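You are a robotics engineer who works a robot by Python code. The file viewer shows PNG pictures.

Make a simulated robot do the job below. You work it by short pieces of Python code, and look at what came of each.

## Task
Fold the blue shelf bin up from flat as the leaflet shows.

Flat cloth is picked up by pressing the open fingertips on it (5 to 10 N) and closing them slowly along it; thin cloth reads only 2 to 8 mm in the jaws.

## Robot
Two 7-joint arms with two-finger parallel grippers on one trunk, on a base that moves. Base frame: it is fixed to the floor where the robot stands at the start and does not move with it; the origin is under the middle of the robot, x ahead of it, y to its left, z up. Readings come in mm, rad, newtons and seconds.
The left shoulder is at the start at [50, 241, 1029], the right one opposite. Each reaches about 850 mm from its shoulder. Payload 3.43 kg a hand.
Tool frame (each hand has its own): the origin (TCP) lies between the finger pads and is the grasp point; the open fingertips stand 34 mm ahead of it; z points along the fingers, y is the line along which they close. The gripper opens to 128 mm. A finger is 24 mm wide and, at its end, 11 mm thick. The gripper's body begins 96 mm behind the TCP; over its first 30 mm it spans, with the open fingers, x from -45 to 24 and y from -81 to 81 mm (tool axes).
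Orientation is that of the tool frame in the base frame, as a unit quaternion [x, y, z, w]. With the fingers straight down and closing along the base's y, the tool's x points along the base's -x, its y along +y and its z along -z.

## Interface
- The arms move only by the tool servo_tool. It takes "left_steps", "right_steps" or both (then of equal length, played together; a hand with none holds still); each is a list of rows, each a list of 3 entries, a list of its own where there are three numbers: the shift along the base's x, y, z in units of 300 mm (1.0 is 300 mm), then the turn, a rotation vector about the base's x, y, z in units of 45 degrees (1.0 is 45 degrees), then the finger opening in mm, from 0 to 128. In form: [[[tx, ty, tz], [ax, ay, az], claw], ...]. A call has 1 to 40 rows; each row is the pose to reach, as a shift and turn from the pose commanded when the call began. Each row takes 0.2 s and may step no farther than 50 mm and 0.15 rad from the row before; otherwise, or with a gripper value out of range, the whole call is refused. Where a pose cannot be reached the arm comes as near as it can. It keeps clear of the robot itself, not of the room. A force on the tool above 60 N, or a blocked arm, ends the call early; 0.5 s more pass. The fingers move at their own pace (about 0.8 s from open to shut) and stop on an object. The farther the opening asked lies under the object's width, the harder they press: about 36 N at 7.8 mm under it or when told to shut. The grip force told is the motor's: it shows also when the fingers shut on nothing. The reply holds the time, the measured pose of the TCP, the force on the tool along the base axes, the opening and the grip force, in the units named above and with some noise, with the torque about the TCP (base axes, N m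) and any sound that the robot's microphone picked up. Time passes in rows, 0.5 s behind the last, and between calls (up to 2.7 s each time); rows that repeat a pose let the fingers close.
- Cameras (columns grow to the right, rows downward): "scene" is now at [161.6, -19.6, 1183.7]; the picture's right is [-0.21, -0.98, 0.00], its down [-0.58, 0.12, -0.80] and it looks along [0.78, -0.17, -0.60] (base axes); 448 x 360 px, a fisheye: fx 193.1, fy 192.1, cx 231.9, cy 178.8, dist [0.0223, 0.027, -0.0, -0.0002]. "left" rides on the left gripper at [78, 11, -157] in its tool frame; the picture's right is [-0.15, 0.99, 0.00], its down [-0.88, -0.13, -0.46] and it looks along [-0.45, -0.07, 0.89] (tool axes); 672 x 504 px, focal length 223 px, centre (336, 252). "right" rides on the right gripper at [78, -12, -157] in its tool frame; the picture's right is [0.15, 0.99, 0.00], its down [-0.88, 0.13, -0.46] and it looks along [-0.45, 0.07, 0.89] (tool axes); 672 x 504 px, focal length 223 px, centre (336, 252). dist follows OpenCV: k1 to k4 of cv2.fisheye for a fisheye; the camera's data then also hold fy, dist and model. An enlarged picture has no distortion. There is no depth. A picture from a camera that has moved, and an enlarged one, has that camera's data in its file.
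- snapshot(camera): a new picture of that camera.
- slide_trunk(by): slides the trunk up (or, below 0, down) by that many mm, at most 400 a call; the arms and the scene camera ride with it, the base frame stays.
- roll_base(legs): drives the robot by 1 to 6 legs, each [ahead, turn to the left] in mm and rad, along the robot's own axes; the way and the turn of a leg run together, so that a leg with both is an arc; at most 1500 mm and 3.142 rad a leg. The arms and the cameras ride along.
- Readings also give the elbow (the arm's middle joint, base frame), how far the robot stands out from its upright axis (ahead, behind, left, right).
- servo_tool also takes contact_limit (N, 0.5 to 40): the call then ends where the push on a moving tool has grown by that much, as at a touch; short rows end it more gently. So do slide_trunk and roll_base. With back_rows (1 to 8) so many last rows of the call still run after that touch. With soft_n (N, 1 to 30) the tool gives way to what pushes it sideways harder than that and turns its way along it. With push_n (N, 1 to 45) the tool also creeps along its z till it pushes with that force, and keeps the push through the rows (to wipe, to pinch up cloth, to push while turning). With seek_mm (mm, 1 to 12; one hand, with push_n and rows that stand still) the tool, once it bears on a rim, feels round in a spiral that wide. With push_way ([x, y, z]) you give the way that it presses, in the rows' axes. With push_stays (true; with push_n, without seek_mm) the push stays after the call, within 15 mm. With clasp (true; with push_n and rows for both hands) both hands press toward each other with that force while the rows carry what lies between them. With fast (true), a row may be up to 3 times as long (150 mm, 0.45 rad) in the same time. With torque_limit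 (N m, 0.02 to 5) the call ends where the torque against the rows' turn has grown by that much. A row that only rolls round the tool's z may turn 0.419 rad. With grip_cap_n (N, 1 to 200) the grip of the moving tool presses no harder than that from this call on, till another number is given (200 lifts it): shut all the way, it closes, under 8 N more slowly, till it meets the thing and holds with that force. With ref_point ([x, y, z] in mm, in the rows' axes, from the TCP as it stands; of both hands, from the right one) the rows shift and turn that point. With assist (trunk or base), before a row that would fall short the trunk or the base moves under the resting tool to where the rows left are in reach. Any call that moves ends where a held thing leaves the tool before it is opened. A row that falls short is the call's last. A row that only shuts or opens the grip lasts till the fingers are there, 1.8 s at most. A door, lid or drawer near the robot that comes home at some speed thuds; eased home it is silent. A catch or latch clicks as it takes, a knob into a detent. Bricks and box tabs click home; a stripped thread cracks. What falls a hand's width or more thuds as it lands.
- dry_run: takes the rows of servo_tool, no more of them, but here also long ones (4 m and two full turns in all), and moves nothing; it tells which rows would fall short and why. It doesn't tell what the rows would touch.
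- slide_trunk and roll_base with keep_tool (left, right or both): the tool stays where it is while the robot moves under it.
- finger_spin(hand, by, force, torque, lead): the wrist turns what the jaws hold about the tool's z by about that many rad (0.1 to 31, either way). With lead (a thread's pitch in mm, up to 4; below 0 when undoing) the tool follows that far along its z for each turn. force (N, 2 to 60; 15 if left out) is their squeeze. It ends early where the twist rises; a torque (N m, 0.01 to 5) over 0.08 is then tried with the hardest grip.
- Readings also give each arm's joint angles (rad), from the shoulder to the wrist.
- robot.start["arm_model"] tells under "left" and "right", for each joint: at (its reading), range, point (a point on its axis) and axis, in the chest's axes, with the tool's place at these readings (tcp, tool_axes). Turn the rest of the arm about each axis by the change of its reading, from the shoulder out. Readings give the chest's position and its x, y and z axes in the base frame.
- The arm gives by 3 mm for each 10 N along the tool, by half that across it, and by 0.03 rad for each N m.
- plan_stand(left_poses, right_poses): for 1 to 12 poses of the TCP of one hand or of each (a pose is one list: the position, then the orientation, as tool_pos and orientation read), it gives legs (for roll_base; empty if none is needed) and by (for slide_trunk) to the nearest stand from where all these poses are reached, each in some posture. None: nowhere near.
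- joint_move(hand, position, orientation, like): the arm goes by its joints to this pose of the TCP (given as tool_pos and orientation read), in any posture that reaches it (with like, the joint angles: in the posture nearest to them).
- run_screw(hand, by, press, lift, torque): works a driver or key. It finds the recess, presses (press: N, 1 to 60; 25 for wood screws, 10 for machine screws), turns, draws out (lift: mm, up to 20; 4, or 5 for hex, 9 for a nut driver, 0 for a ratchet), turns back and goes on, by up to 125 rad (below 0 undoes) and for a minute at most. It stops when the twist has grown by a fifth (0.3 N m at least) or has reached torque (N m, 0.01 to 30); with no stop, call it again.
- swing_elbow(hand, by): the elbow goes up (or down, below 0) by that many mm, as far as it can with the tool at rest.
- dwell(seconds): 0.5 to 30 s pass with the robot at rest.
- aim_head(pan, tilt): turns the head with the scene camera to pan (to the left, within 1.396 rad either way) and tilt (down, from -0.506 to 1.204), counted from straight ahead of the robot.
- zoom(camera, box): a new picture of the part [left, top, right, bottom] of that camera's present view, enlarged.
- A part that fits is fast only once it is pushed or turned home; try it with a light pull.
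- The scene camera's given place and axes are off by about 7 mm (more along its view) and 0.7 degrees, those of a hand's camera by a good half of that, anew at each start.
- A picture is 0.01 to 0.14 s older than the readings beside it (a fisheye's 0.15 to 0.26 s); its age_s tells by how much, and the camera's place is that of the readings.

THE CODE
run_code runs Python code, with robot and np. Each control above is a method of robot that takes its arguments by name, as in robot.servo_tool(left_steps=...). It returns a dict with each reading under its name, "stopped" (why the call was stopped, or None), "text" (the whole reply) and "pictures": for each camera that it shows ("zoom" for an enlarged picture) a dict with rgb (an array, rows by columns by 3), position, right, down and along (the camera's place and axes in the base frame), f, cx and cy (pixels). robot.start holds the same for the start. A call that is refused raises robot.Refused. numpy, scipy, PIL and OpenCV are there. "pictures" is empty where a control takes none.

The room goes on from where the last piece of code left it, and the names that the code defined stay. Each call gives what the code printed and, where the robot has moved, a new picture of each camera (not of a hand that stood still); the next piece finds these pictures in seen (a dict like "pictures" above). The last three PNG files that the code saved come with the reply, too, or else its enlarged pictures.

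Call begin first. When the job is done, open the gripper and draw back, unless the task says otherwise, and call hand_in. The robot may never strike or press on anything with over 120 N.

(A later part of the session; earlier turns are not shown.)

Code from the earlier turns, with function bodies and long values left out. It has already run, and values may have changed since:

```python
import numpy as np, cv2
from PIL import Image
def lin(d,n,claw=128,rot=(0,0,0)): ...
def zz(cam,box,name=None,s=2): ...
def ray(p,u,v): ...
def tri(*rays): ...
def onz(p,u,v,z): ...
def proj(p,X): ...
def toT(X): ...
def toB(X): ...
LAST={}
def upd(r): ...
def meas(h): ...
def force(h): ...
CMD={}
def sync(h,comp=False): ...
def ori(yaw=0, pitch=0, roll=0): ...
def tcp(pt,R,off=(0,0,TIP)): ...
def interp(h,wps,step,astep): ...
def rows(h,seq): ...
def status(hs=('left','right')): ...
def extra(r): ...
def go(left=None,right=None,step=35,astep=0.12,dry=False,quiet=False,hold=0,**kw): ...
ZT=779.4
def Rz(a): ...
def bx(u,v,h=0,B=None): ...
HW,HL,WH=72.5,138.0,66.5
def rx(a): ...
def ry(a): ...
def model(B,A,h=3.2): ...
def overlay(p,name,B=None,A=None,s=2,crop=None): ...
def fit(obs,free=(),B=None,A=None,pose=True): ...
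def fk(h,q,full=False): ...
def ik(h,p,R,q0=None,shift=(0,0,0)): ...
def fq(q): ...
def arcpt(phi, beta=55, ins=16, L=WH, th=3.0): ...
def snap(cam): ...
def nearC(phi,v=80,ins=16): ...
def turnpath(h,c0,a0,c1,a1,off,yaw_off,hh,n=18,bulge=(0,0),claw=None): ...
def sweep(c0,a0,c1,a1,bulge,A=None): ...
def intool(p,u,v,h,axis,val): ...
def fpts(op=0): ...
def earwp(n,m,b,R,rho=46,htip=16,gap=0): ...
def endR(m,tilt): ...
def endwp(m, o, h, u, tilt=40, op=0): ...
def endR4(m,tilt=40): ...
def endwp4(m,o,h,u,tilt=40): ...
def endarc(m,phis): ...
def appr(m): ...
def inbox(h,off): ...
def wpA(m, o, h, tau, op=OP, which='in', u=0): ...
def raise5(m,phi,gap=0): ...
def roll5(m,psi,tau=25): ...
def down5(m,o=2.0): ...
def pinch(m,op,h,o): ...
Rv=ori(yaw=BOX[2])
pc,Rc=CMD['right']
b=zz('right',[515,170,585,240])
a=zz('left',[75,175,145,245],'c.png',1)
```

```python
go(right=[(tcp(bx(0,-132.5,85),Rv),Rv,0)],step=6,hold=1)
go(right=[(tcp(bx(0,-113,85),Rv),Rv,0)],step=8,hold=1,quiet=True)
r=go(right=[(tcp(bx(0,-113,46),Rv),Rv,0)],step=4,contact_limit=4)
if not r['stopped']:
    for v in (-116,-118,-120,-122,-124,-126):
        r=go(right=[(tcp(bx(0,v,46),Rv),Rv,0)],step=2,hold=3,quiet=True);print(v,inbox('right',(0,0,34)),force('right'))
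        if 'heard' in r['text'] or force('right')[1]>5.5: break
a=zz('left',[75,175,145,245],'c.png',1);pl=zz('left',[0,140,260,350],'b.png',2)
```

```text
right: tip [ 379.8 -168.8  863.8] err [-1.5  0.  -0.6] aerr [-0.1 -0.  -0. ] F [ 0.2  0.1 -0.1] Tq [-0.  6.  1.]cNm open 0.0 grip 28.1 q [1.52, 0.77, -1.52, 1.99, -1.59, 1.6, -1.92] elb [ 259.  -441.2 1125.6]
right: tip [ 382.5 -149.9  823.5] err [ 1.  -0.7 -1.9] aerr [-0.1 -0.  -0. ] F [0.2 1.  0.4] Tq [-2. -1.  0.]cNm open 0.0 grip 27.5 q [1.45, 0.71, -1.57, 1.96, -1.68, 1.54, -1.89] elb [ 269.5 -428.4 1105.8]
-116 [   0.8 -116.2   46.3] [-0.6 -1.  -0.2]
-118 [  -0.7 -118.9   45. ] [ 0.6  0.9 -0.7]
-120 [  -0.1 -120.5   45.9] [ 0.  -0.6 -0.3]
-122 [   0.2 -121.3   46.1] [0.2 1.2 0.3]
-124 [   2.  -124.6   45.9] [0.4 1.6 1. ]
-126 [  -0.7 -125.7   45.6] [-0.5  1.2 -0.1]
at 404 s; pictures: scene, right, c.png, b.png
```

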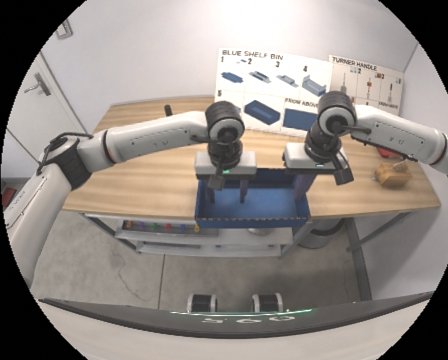

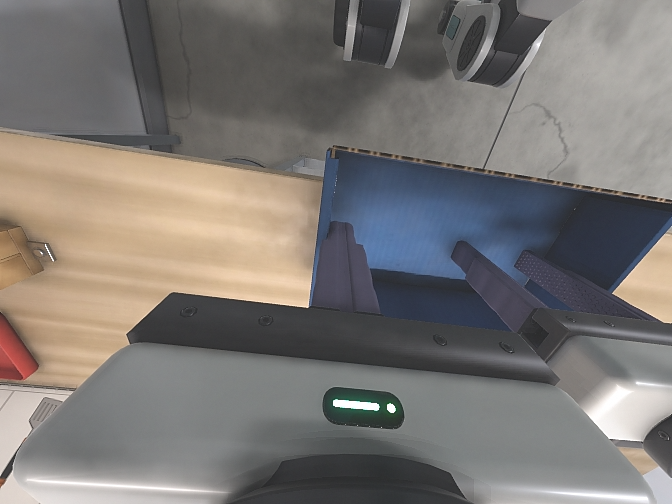

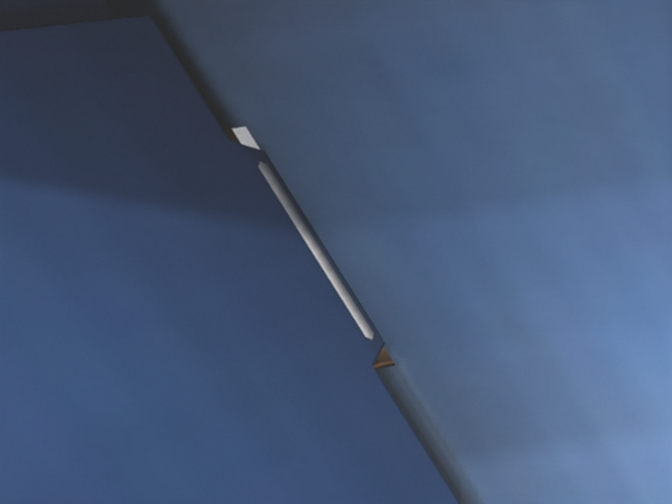

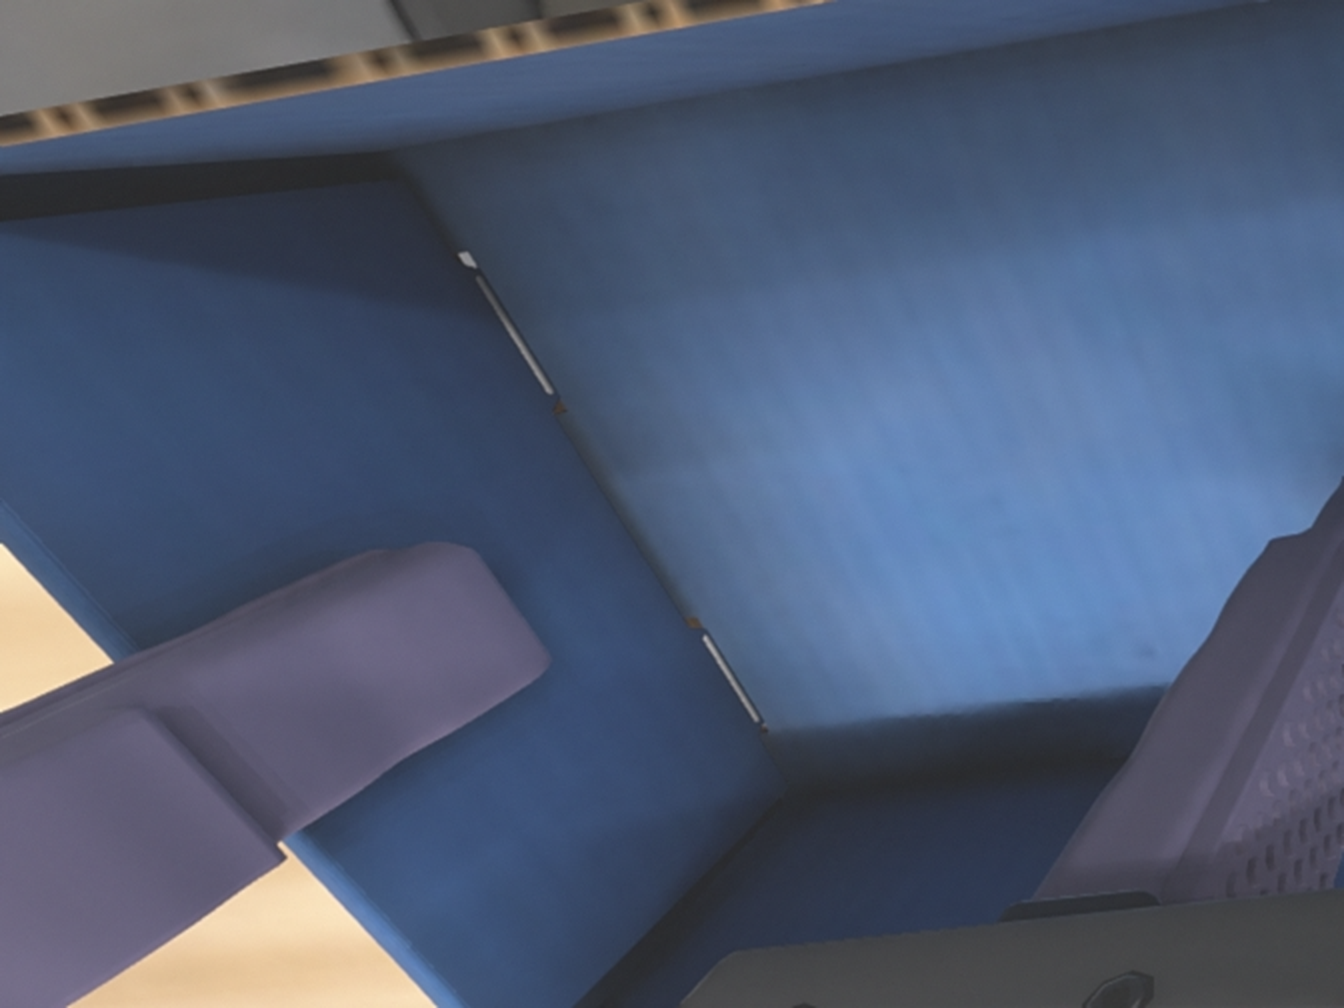

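```python
upd(robot.dwell(seconds=0.5));extra(LAST);status()
if force('left')[2]<10:
    sync('left');pc,Rc=CMD['left']
    go(left=[(pc-[0,0,11],Rc,70)],step=3,hold=2)
BOX=[382.5,-41.4,-0.5]
print(inbox('right',(0,0,34)))
```

```text
left: tip [400.1  22.6 783. ] err [ 3.5 -2.  12.2] aerr [ 0.  -0.   0.3] F [ 0.5 -0.7  2.4] Tq [ 3. -0. -2.]cNm open 69.6 grip 0.1 q [1.29, 0.29, -1.5, 1.65, -1.84, 1.58, -1.8] elb [ 308.7  310.  1054.2]
right: tip [ 380.7 -161.8  825. ] err [-0.7  0.4 -0.4] aerr [ 0. -0. -0.] F [-0.2  1.2  0. ] Tq [ 2.  0. -1.]cNm open 0.0 grip 28.0 q [1.45, 0.74, -1.56, 1.97, -1.68, 1.54, -1.91] elb [ 260.7 -437.8 1110.7]
left: tip [400.   22.6 782.8] err [-0.1 -0.  10.8] aerr [ 0.  -0.1 -0.1] F [-3.4  4.1 26.4] Tq [12. 18.  1.]cNm open 69.6 grip 0.0 q [1.29, 0.29, -1.5, 1.64, -1.84, 1.58, -1.81] elb [ 313.6  309.9 1055.2]
[  -0.  -120.1   46.7]
at 406 s; pictures: scene
```

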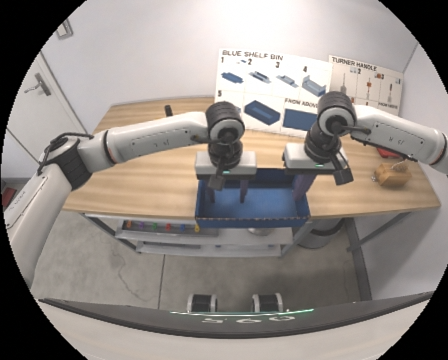

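```python
for v in (-122,-124,-126,-128):
    r=go(right=[(tcp(bx(0,v,46),Rv),Rv,0)],step=2,hold=3,quiet=True);print(v,inbox('right',(0,0,34)),force('right'))
    if 'heard' in r['text'] or force('right')[1]>6.5: break
VP=v
a=zz('left',[70,175,140,245],'c.png',1)
```

```text
-122 [  -0.  -120.4   46.7] [1.2 3.7 0.7]
-124 [  -1.3 -121.5   46. ] [0.3 5.9 0.8]
-126 [  -0.6 -121.6   46.5] [ 0.3  8.8 -0.9]
at 408 s; pictures: scene, c.png
```

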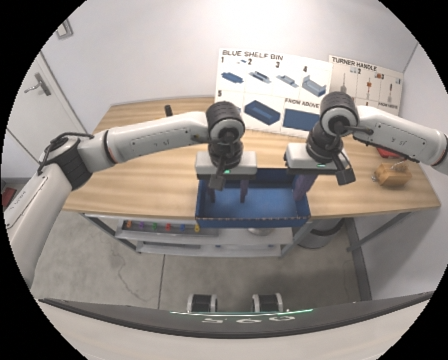

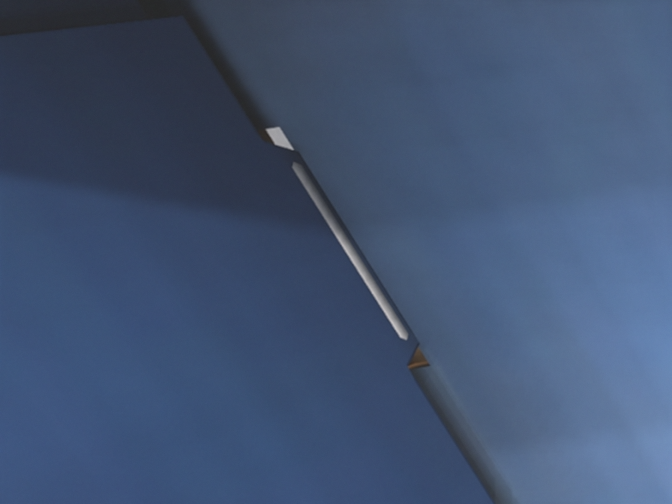

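```python
for h in (43,40,37,34,31,28,25,22):
    r=go(right=[(tcp(bx(0,VP,h),Rv),Rv,0)],step=3,hold=3,quiet=True);print(h,inbox('right',(0,0,34)),force('right'))
    if 'heard' in r['text'] or force('right')[2]>24 or abs(force('right')[1])>14: break
HP=h
a=zz('left',[70,175,140,245],'c.png',1);pl=zz('left',[0,140,260,350],'b.png',2)
```

```text
43 [  -0.6 -121.6   46.5] [0.  9.9 4. ]
40 [  -1.  -121.8   44.3] [-0.6  7.1  8.5]
37 [  -0.8 -121.2   42.4] [-0.8  8.6  8.6]
34 [  -0.5 -122.1   39.4] [-1.   8.4  8.7]
31 [   0.6 -122.    36.8] [-0.1  8.6  9.2]
28 [   0.  -121.8   32.8] [0.5 8.8 9.7]
25 [   1.3 -121.8   31.5] [0.9 9.  9.5]
22 [   0.3 -122.1   29. ] [-0.1  9.2 11.3]
at 416 s; pictures: scene, right, c.png, b.png
```

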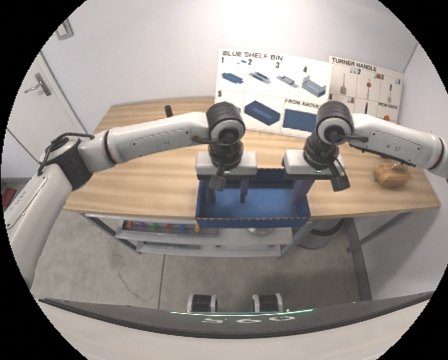

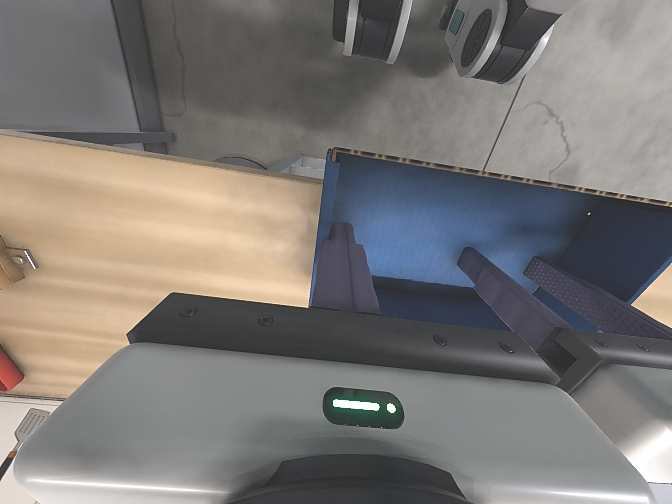

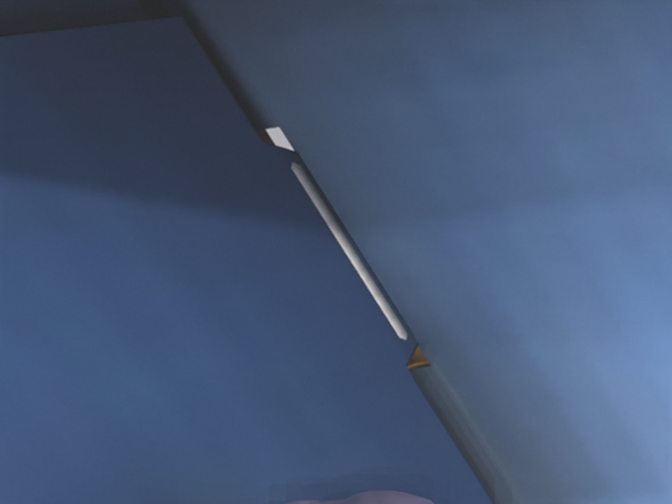

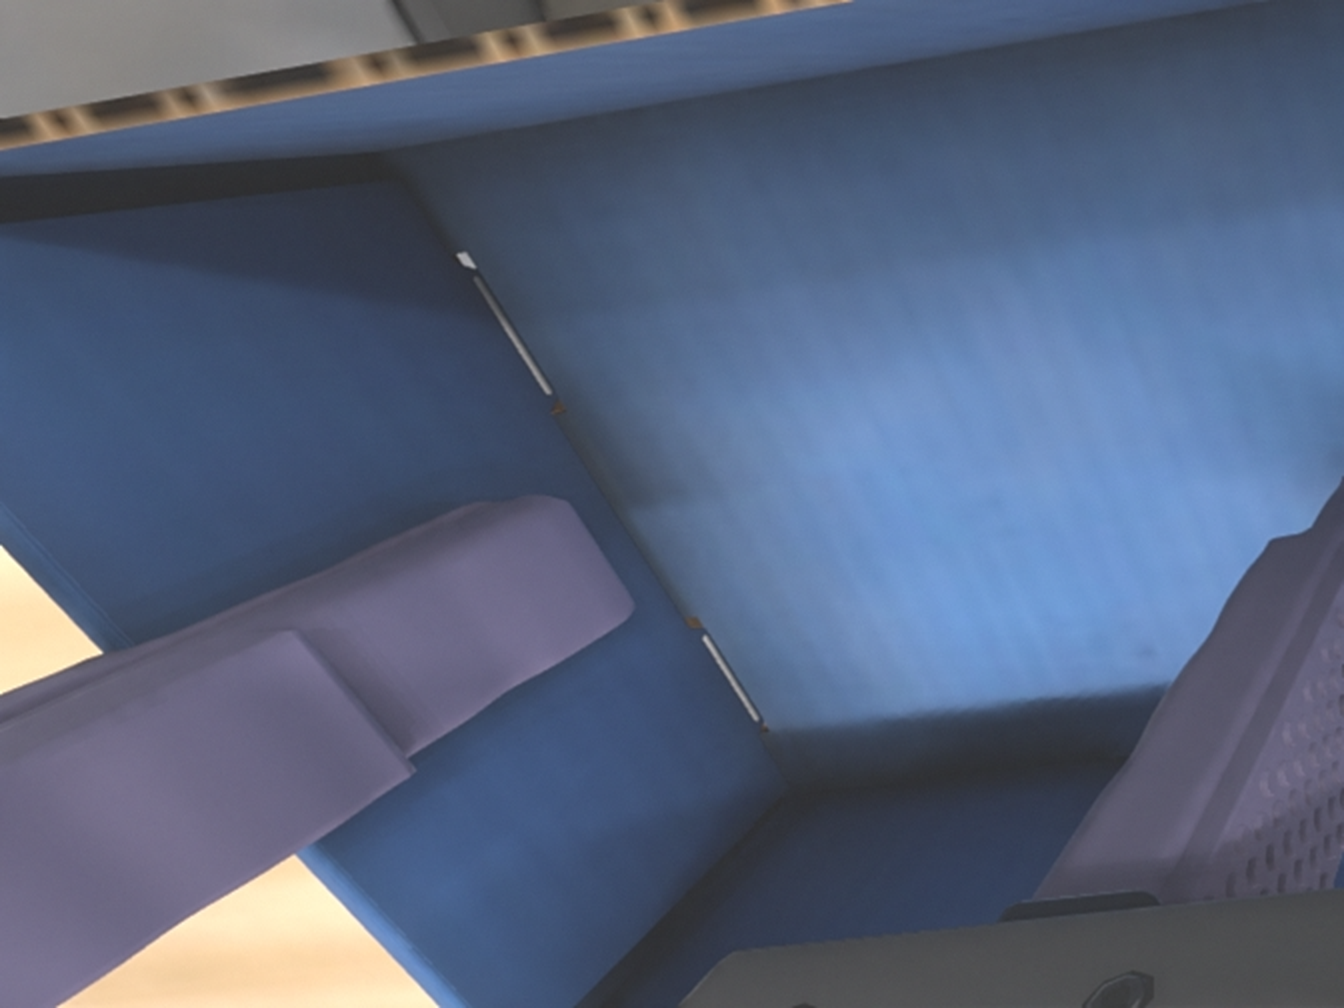

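```python
r=robot.zoom(camera='left',box=[70,175,140,245]);print(r['text']);print([k for k in r])
r=robot.snapshot(camera='left');print(r['text'])
go(right=[(tcp(bx(0,-121,30),Rv),Rv,0),(tcp(bx(0,-116,32),Rv),Rv,0)],step=3,hold=2)
go(right=[(tcp(bx(0,-116,90),Rv),Rv,0)],step=10,hold=1)
status(['left'])
```

```text
7.20 times; it has an f, cx and cy of its own
['stopped', 'text', '7.20 times; it has an f, cx and cy of its own', 'pictures']
taken
right: tip [ 382.1 -158.1  810.7] err [ 0.6 -0.6 -0.7] aerr [-0.1 -0.  -0. ] F [-0.3  0.4  0. ] Tq [ 0.  0. -1.]cNm open 0.0 grip 27.9 q [1.43, 0.73, -1.59, 1.95, -1.71, 1.5, -1.91] elb [ 266.7 -434.5 1101.7]
right: tip [ 382.3 -157.8  869.2] err [ 0.8 -0.4 -0.2] aerr [-0.1 -0.  -0. ] F [0.4 0.3 0. ] Tq [ 1. -3. -2.]cNm open 0.0 grip 27.8 q [1.53, 0.73, -1.51, 1.97, -1.59, 1.61, -1.9] elb [ 265.7 -433.4 1127.4]
left: tip [399.9  22.5 782.3] err [-0.4 -0.2 10.3] aerr [ 0.  -0.3 -0.2] F [-2.8 -0.4 24.8] Tq [13. 17.  3.]cNm open 69.6 grip 0.1 q [1.29, 0.29, -1.5, 1.64, -1.84, 1.58, -1.81] elb [ 310.8  308.2 1053.2]
at 420 s; pictures: scene, right, 389_zoom.png
```

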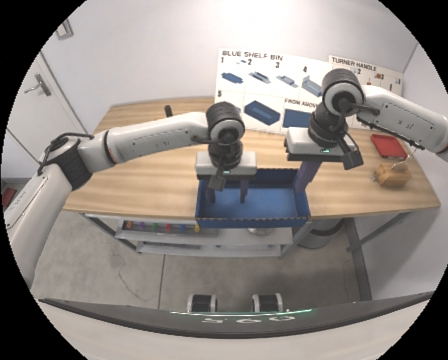

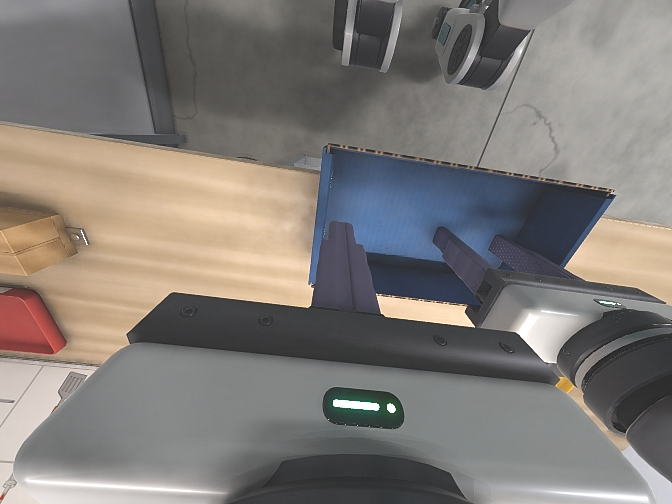

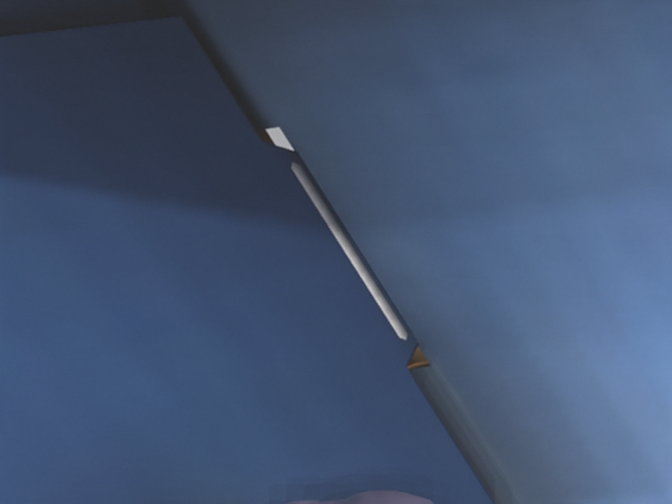

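```python
def padR(v,h,tau=-5,op=36): return wpA('R',-v-HL,h,tau,op,'in')
go(right=[padR(-120,90)],step=8,hold=4,quiet=True)
go(right=[padR(-122,24)],step=8,hold=1)
for v in (-127,-129,-131,-133,-135,-137):
    r=go(right=[padR(v,24)],step=2,hold=3,quiet=True);print(v,inbox('right',(0,18,34)),force('right'))
    if 'heard' in r['text'] or force('right')[1]>8: break
VP=v
a=zz('left',[70,175,140,245],'c.png',1)
```

```text
right: tip [ 382.4 -182.2  805.1] err [ 1.2 -0.8  0.2] aerr [-0.2  0.   0.2] F [-0.5  0.1  0.1] Tq [-1. -0. -2.]cNm open 36.0 grip 0.1 q [1.43, 0.72, -1.62, 1.94, -1.75, 1.57, -1.91] elb [ 263.2 -430.9 1103.5]
-127 [   0.7 -128.    24. ] [ 0.1 -0.5  0. ]
-129 [   0.4 -130.3   23.8] [-0.3  0.4  0.1]
-131 [   1.3 -132.5   23.7] [ 0.8 -0.1  1.1]
-133 [   1.3 -132.7   23.7] [-0.1  3.3  0.3]
-135 [   0.2 -132.1   24.1] [ 0.9  5.2 -2.5]
-137 [   0.3 -132.4   24.1] [ 0.3  8.6 -3.5]
at 429 s; pictures: scene, right, c.png
```

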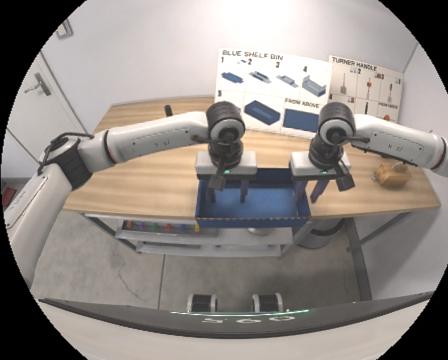

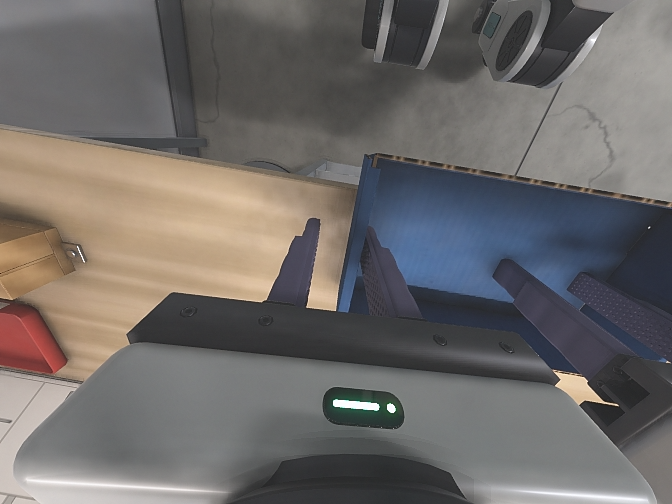

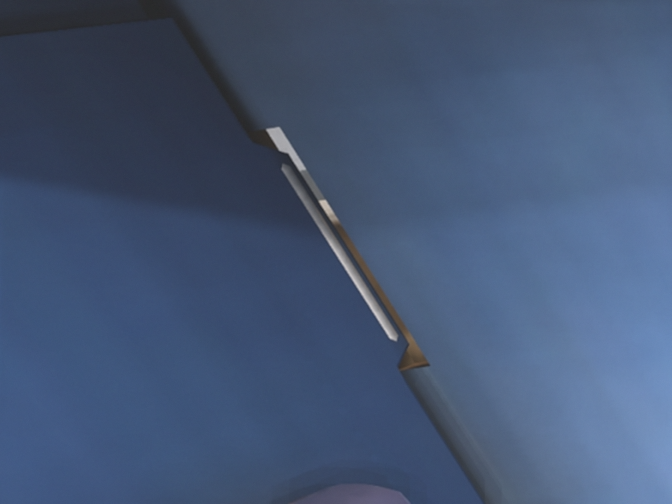

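```python
for v,h in ((-138,21),(-138,18),(-139,15),(-139,12)):
    r=go(right=[padR(v,h)],step=3,hold=3,quiet=True);print(v,h,inbox('right',(0,18,34)),force('right'))
    if 'heard' in r['text']: break
a=zz('left',[70,175,140,245],'c.png',1)
```

```text
-138 21 [  -0.1 -133.    22.5] [-0.8  8.1  2.5]
-138 18 [   1.6 -133.3   21.9] [-0.3  9.1  5.1]
-139 15 [   1.4 -133.4   18.8] [0.9 9.4 5.3]
-139 12 [   0.7 -133.3   15.9] [0.1 8.3 4.8]
at 433 s; pictures: scene, right, c.png
```

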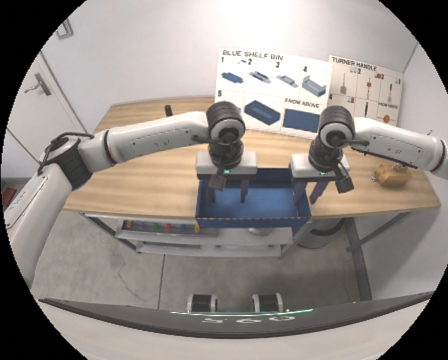

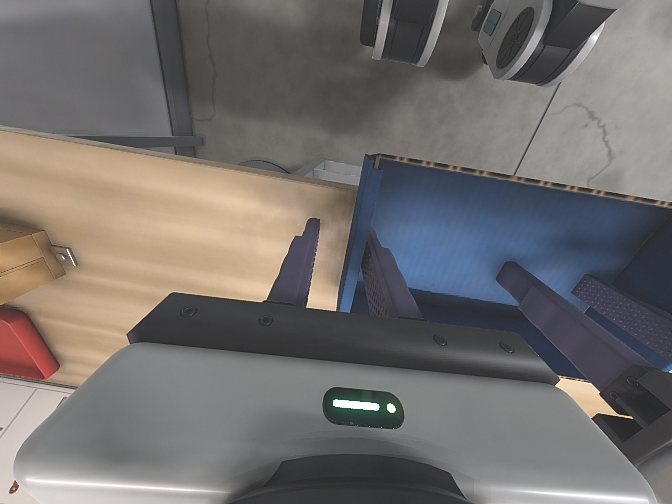

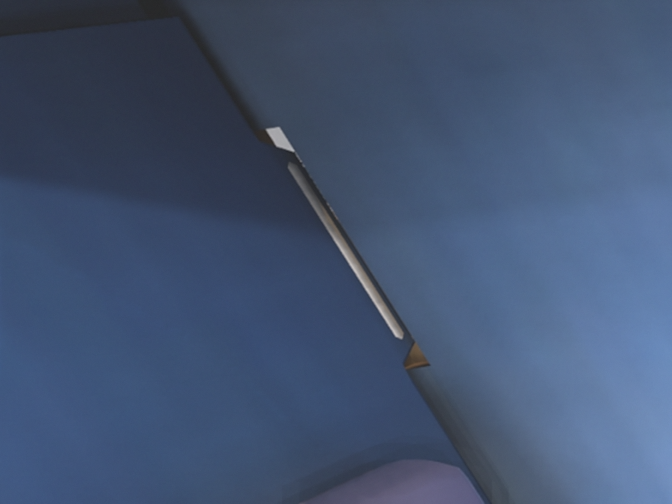

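```python
for v,h in ((-136,11),(-133,10),(-129,10),(-124,14)):
    r=go(right=[padR(v,h)],step=3,hold=3,quiet=True);print(v,h,inbox('right',(0,18,34)),force('right'))
a=zz('left',[70,175,140,245],'c.png',1)
```

```text
-136 11 [   1.7 -133.3   13.7] [-0.3  6.6  3.5]
-133 10 [   0.1 -132.6   11.3] [-0.8  2.5  1.5]
-129 10 [   1.2 -129.5    9.6] [-0.8  0.5  0.5]
-124 14 [  -0.  -124.8   11.9] [-0.4 -0.4  0. ]
at 438 s; pictures: scene, right, c.png
```

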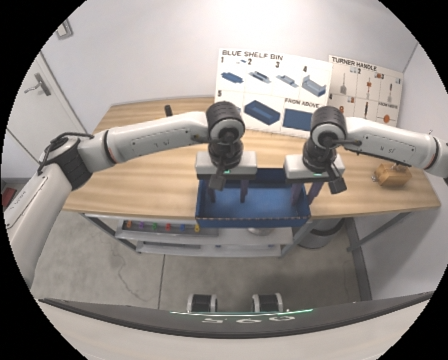

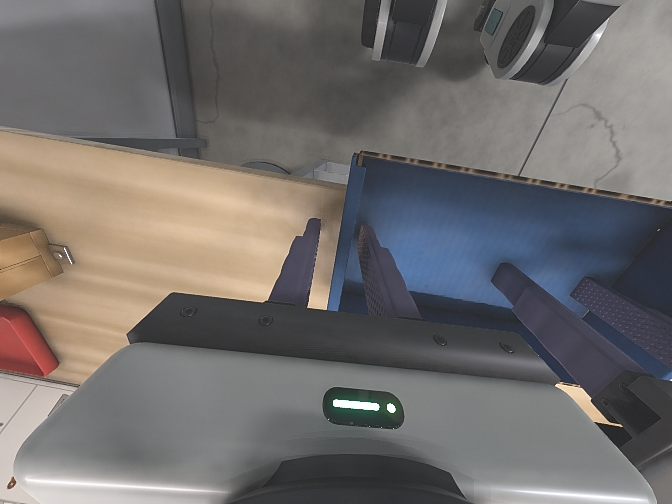

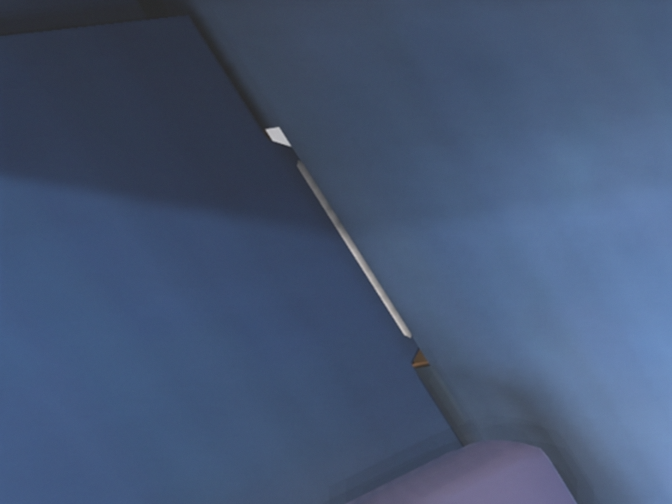

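```python
go(right=[padR(-120,20),padR(-120,90)],step=10,quiet=True)
go(right=[(tcp(bx(0,-131,88),Rv),Rv,0)],step=8,hold=4,quiet=True)
for h in (76,73,70,67,64,61):
    r=go(right=[(tcp(bx(0,-131,h),Rv),Rv,0)],step=3,hold=3,quiet=True);print(h,inbox('right',(0,0,34)),force('right'))
    if 'heard' in r['text'] or force('right')[2]>23: break
a=zz('left',[70,175,140,245],'c.png',1)
```

```text
76 [   0.3 -132.7   74.8] [-0.1 -0.2  0.1]
73 [  -1.5 -132.1   72.9] [ 0.  -0.1  0.4]
  >> heard: click, click
70 [  -1.6 -132.    72.4] [-0.3 -0.2  5.4]
at 444 s; pictures: scene, right, c.png
```

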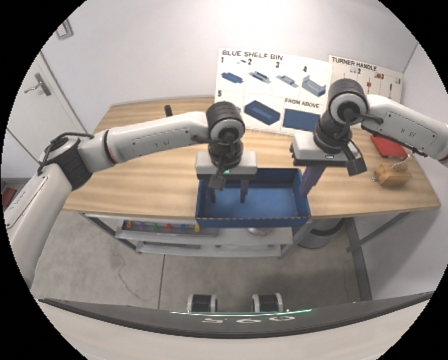

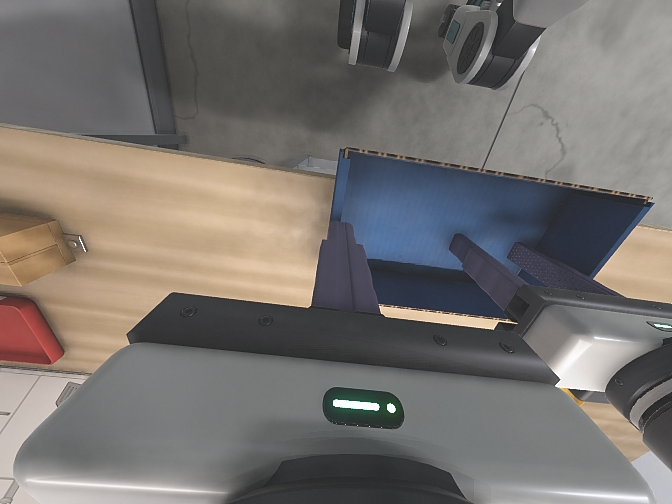

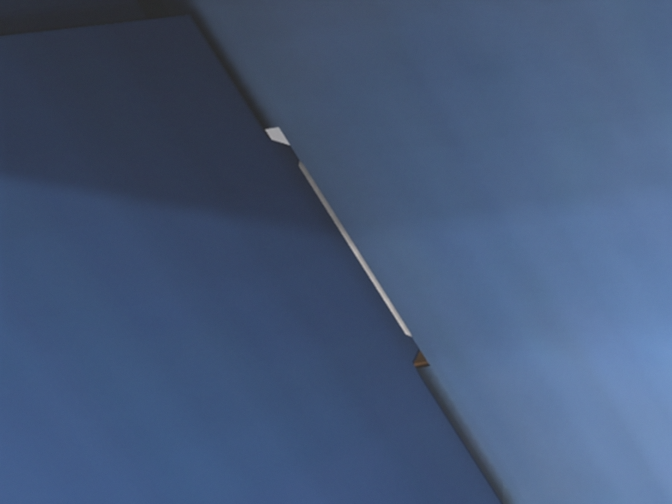

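```python
for h in (67,64,61,59):
    r=go(right=[(tcp(bx(0,-131,h),Rv),Rv,0)],step=3,hold=3,quiet=True);print(h,inbox('right',(0,0,34)),force('right'))
    if force('right')[2]>23: break
a=zz('left',[70,175,140,245])
go(right=[(tcp(bx(0,-131,90),Rv),Rv,0)],step=5,hold=3)
b=zz('left',[70,175,140,245])
Image.fromarray(np.hstack([a['rgb'],b['rgb']])).save('c.png')
```

```text
67 [   0.3 -131.3   71.1] [-1.5  0.3 10. ]
64 [  -0.3 -131.8   69.9] [-2.7 -0.7 16. ]
61 [  -0.3 -131.7   69.8] [-4.  -0.1 21.2]
59 [  -0.3 -131.6   69.8] [-4.4 -0.6 23.7]
right: tip [ 381.  -172.6  870.4] err [-0.5 -0.2  1. ] aerr [-0.1 -0.2  0.1] F [ 0.   0.  -0.2] Tq [ 1. -4.  0.]cNm open 0.0 grip 28.3 q [1.5, 0.78, -1.51, 1.98, -1.61, 1.6, -1.93] elb [ 253.3 -446.1 1131.5]
at 450 s; pictures: scene, right, c.png
```

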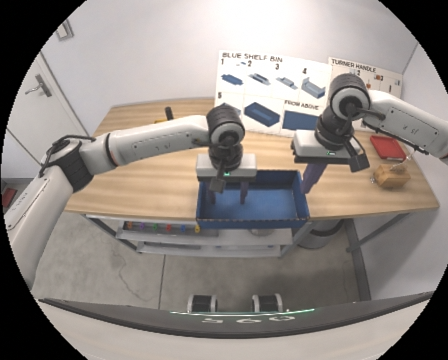

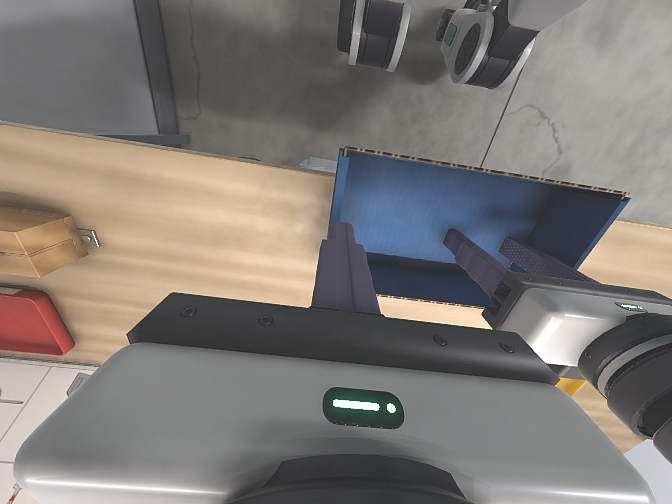

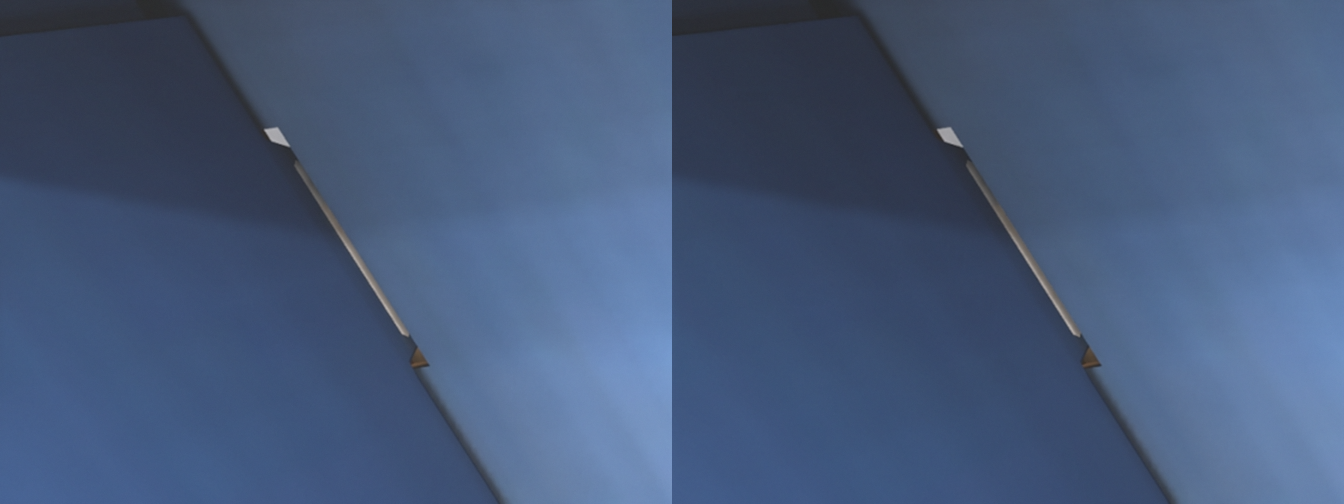

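```python
pc,Rc=CMD['left']
go(left=[(pc+[0,0,20],Rc)],step=7,quiet=True)
go(left=[(pc+[0,0,105],Rc)],step=15,hold=1)
sync('left')
go(left=[(tcp(bx(0,131,90),Rv),Rv,0)],right=[(tcp(bx(20,-100,90),Rv),Rv,0)],step=12,hold=5)
pr=snap('right');q=proj(pr,toB(bx(-38,130,3)));bxx=[int(q[0])-30,int(q[1])-30,int(q[0])+30,int(q[1])+30]
a=zz('right',bxx)
for h in (76,73,70,67,64,61,59):
    r=go(left=[(tcp(bx(0,131,h),Rv),Rv,0)],step=3,hold=3,quiet=True);print(h,inbox('left',(0,0,34)),force('left'))
    if force('left')[2]>21: break
go(left=[(tcp(bx(0,131,90),Rv),Rv,0)],step=5,hold=3)
b=zz('right',bxx)
Image.fromarray(np.hstack([a['rgb'],b['rgb']])).save('c.png')
```

```text
left: tip [400.7  23.9 876.5] err [ 0.6  1.2 -0.5] aerr [ 0.  -0.1 -0.1] F [-0.6 -0.1  0.5] Tq [-2.  2.  0.]cNm open 69.6 grip 0.1 q [1.42, 0.29, -1.39, 1.68, -1.7, 1.72, -1.77] elb [ 321.1  307.6 1102.7]
left: tip [382.9  88.3 869.5] err [-1.  -1.1  0.1] aerr [-0.2 -0.5  0.1] F [ 0.4 -0.  -0.3] Tq [ 2.  1. -1.]cNm open 0.2 grip 28.3 q [1.39, 0.51, -1.38, 1.89, -1.7, 1.71, -1.79] elb [ 296.4  375.1 1098.2]
right: tip [ 402.3 -142.2  870. ] err [ 0.6 -0.6  0.6] aerr [-0.1 -0.1 -0. ] F [0.7 0.6 1.2] Tq [-1. -3.  5.]cNm open 0.0 grip 27.3 q [1.51, 0.66, -1.51, 1.87, -1.61, 1.61, -1.92] elb [ 279.8 -415.8 1129.6]
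76 [ -1.4 129.9  75.3] [-1.3 -0.4  0.7]
73 [ -0.9 129.7  73.8] [ 1.3 -0.2  0.1]
70 [ -0.9 129.5  73.3] [-0.5  0.6  5.9]
67 [ -0.9 128.9  71.7] [-1.5 -0.5 10.5]
64 [ -0.9 128.6  71.4] [-1.6 -0.6 15.6]
61 [ -1.5 128.1  71. ] [-4.2  0.7 22. ]
left: tip [382.9  87.9 869.2] err [-1.  -1.6 -0.2] aerr [-0.1 -0.5  0.1] F [ 0.3 -0.  -0.1] Tq [-1. -0. -2.]cNm open 0.2 grip 28.4 q [1.39, 0.51, -1.38, 1.89, -1.7, 1.71, -1.8] elb [ 301.8  374.2 1100.8]
at 463 s; pictures: scene, right, left, c.png
```

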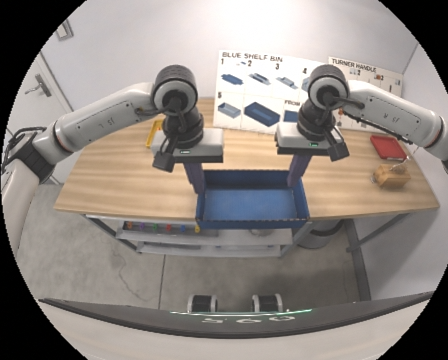

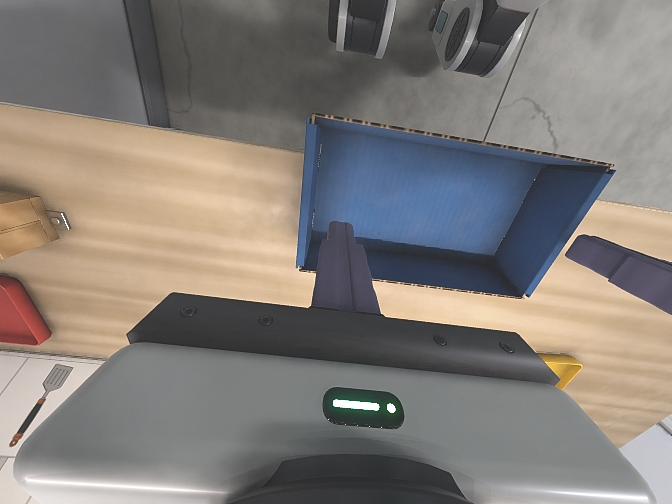

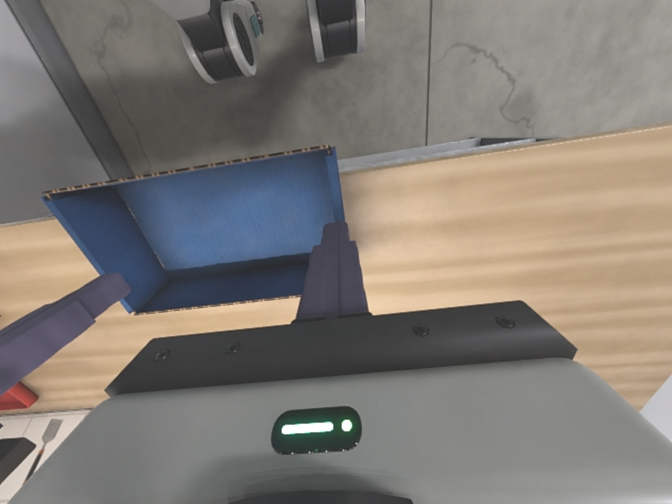

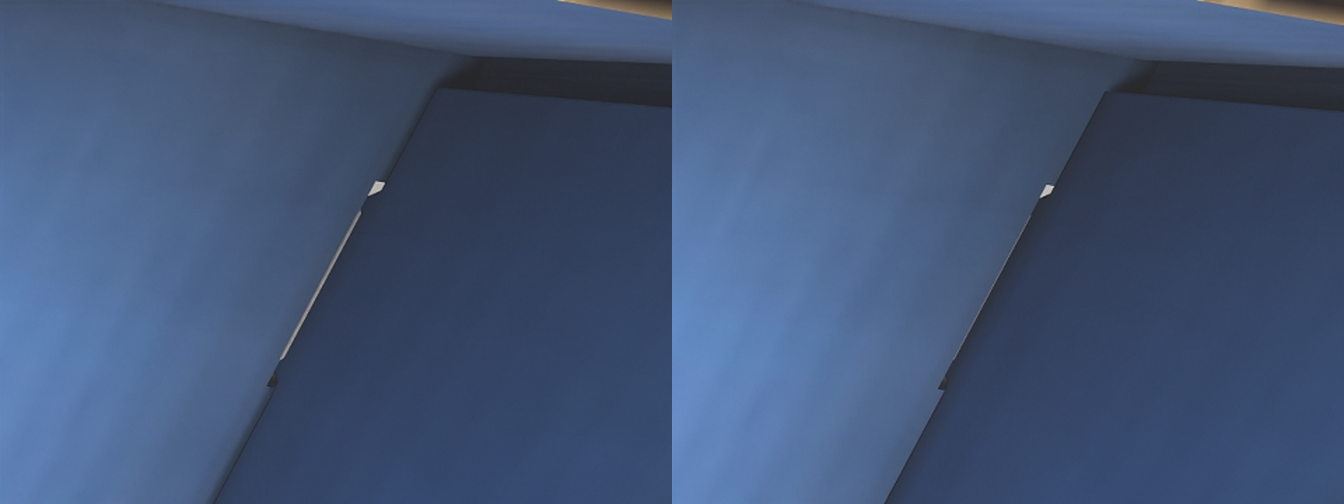

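```python
for h in (75,73,72,71,70,69,68):
    r=go(left=[(tcp(bx(0,133,h),Rv),Rv,0)],right=[(tcp(bx(0,-133,h),Rv),Rv,0)] if h<75 else [(tcp(bx(0,-133,88),Rv),Rv,0),(tcp(bx(0,-133,h),Rv),Rv,0)],step=6,hold=4,quiet=True)
    print(h,inbox('left',(0,0,34)),force('left'),inbox('right',(0,0,34)),force('right'))
go(left=[(tcp(bx(0,133,90),Rv),Rv,0)],right=[(tcp(bx(0,-133,90),Rv),Rv,0)],step=6,hold=2)
ims=[]
for cam,v in(('left',-130),('right',130)):
    p=snap(cam);row=[]
    for u in(-38,38):
        q=proj(p,toB(bx(u,v,3)));row.append(zz(cam,[int(q[0])-25,int(q[1])-22,int(q[0])+25,int(q[1])+22])['rgb'])
    ims.append(np.hstack(row))
Image.fromarray(np.vstack(ims)).save('c.png')
```

```text
75 [ -1.7 132.2  74.3] [ 0.   1.3 -0.1] [   0.3 -132.7   76. ] [0.1 0.  0.2]
73 [ -1.8 133.8  71.8] [-0.4  0.2 -0.5] [  -1.  -134.    72.3] [0.1 0.2 0.1]
72 [ -2.9 132.2  72.3] [-0.8 -0.7  0.7] [  -0.5 -135.2   72.4] [0.2 1.1 0.8]
71 [ -2.9 132.2  72.2] [-0.1 -0.   3.3] [  -0.5 -135.2   72.3] [1.5 0.2 2. ]
70 [ -3.  132.2  72.1] [0.3 0.4 5.1] [  -0.6 -135.1   72.2] [ 0.1 -0.8  5.9]
69 [ -3.  132.2  72.1] [0.1 0.  6.8] [  -0.6 -135.    72.1] [0.2 0.6 7.1]
68 [ -2.9 132.2  72.1] [ 0.9 -0.5  8.8] [  -0.6 -135.2   72.1] [0.1 0.9 8.9]
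left: tip [383.2  89.8 868.8] err [-0.7 -1.7 -0.6] aerr [-0.1 -0.5  0.1] F [0.3 0.5 0.1] Tq [ 1.  0. -2.]cNm open 0.2 grip 28.0 q [1.39, 0.52, -1.38, 1.89, -1.7, 1.71, -1.8] elb [ 294.2  376.1 1096.3]
right: tip [ 381.4 -175.3  869.7] err [ 0.  -0.8  0.3] aerr [-0.1 -0.1 -0. ] F [ 0.4 -0.1  0.1] Tq [ 2.  1. -1.]cNm open 0.0 grip 28.1 q [1.5, 0.79, -1.5, 1.99, -1.61, 1.61, -1.94] elb [ 255.5 -448.5 1127.4]
at 474 s; pictures: scene, right, c.png
```

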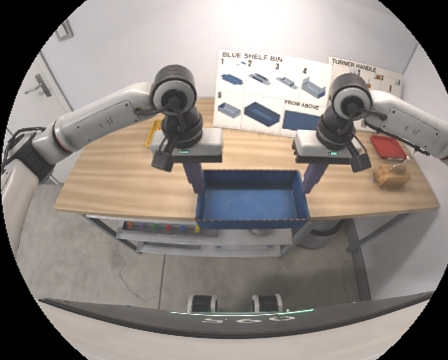

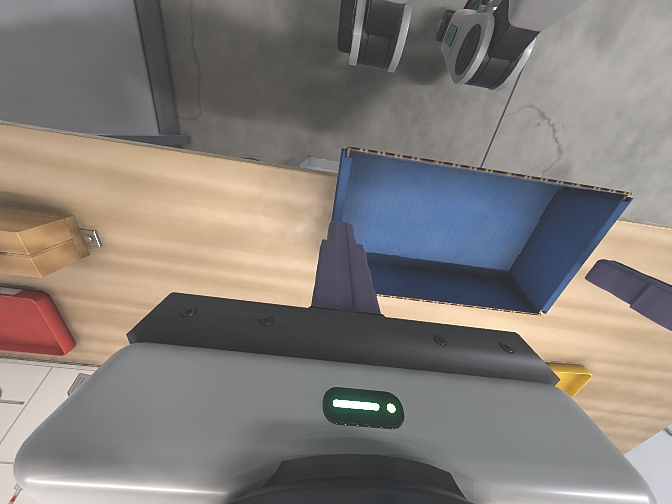

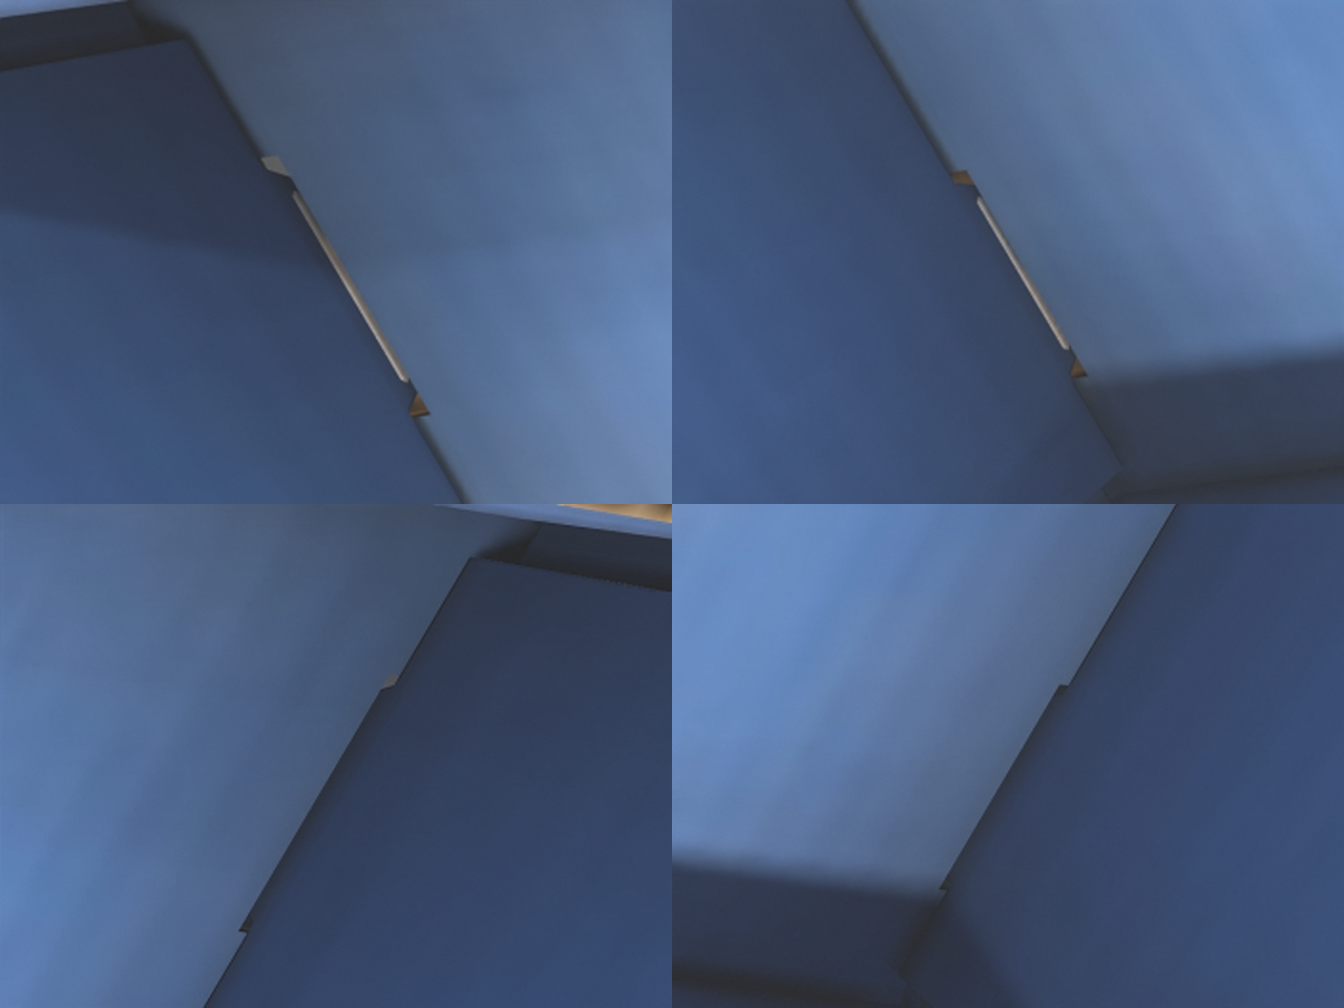

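```python
go(left=[(tcp(bx(0,200,110),Rv),Rv,0)],right=[(tcp(bx(10,-85,85),Rv),Rv,0)],step=12,hold=3,quiet=True)
def tabz(cam,u,v,w=20):
    p=snap(cam);q=proj(p,toB(bx(u,v,3)));print(cam,Rz(-BOX[2])@(toT(p['position'])-[BOX[0],BOX[1],ZT]))
    return zz(cam,[int(q[0])-w,int(q[1])-w,int(q[0])+w,int(q[1])+w])['rgb']
a=tabz('right',-38,-130)
go(left=[(tcp(bx(10,85,85),Rv),Rv,0)],right=[(tcp(bx(0,-200,110),Rv),Rv,0)],step=12,hold=3,quiet=True)
b=tabz('left',-38,130)
Image.fromarray(np.hstack([a,b])).save('c.png')
```

```text
right [-67.3 -97.8 276.6]
left [-69.9  94.2 276. ]
at 479 s; pictures: scene, right, left, c.png
```

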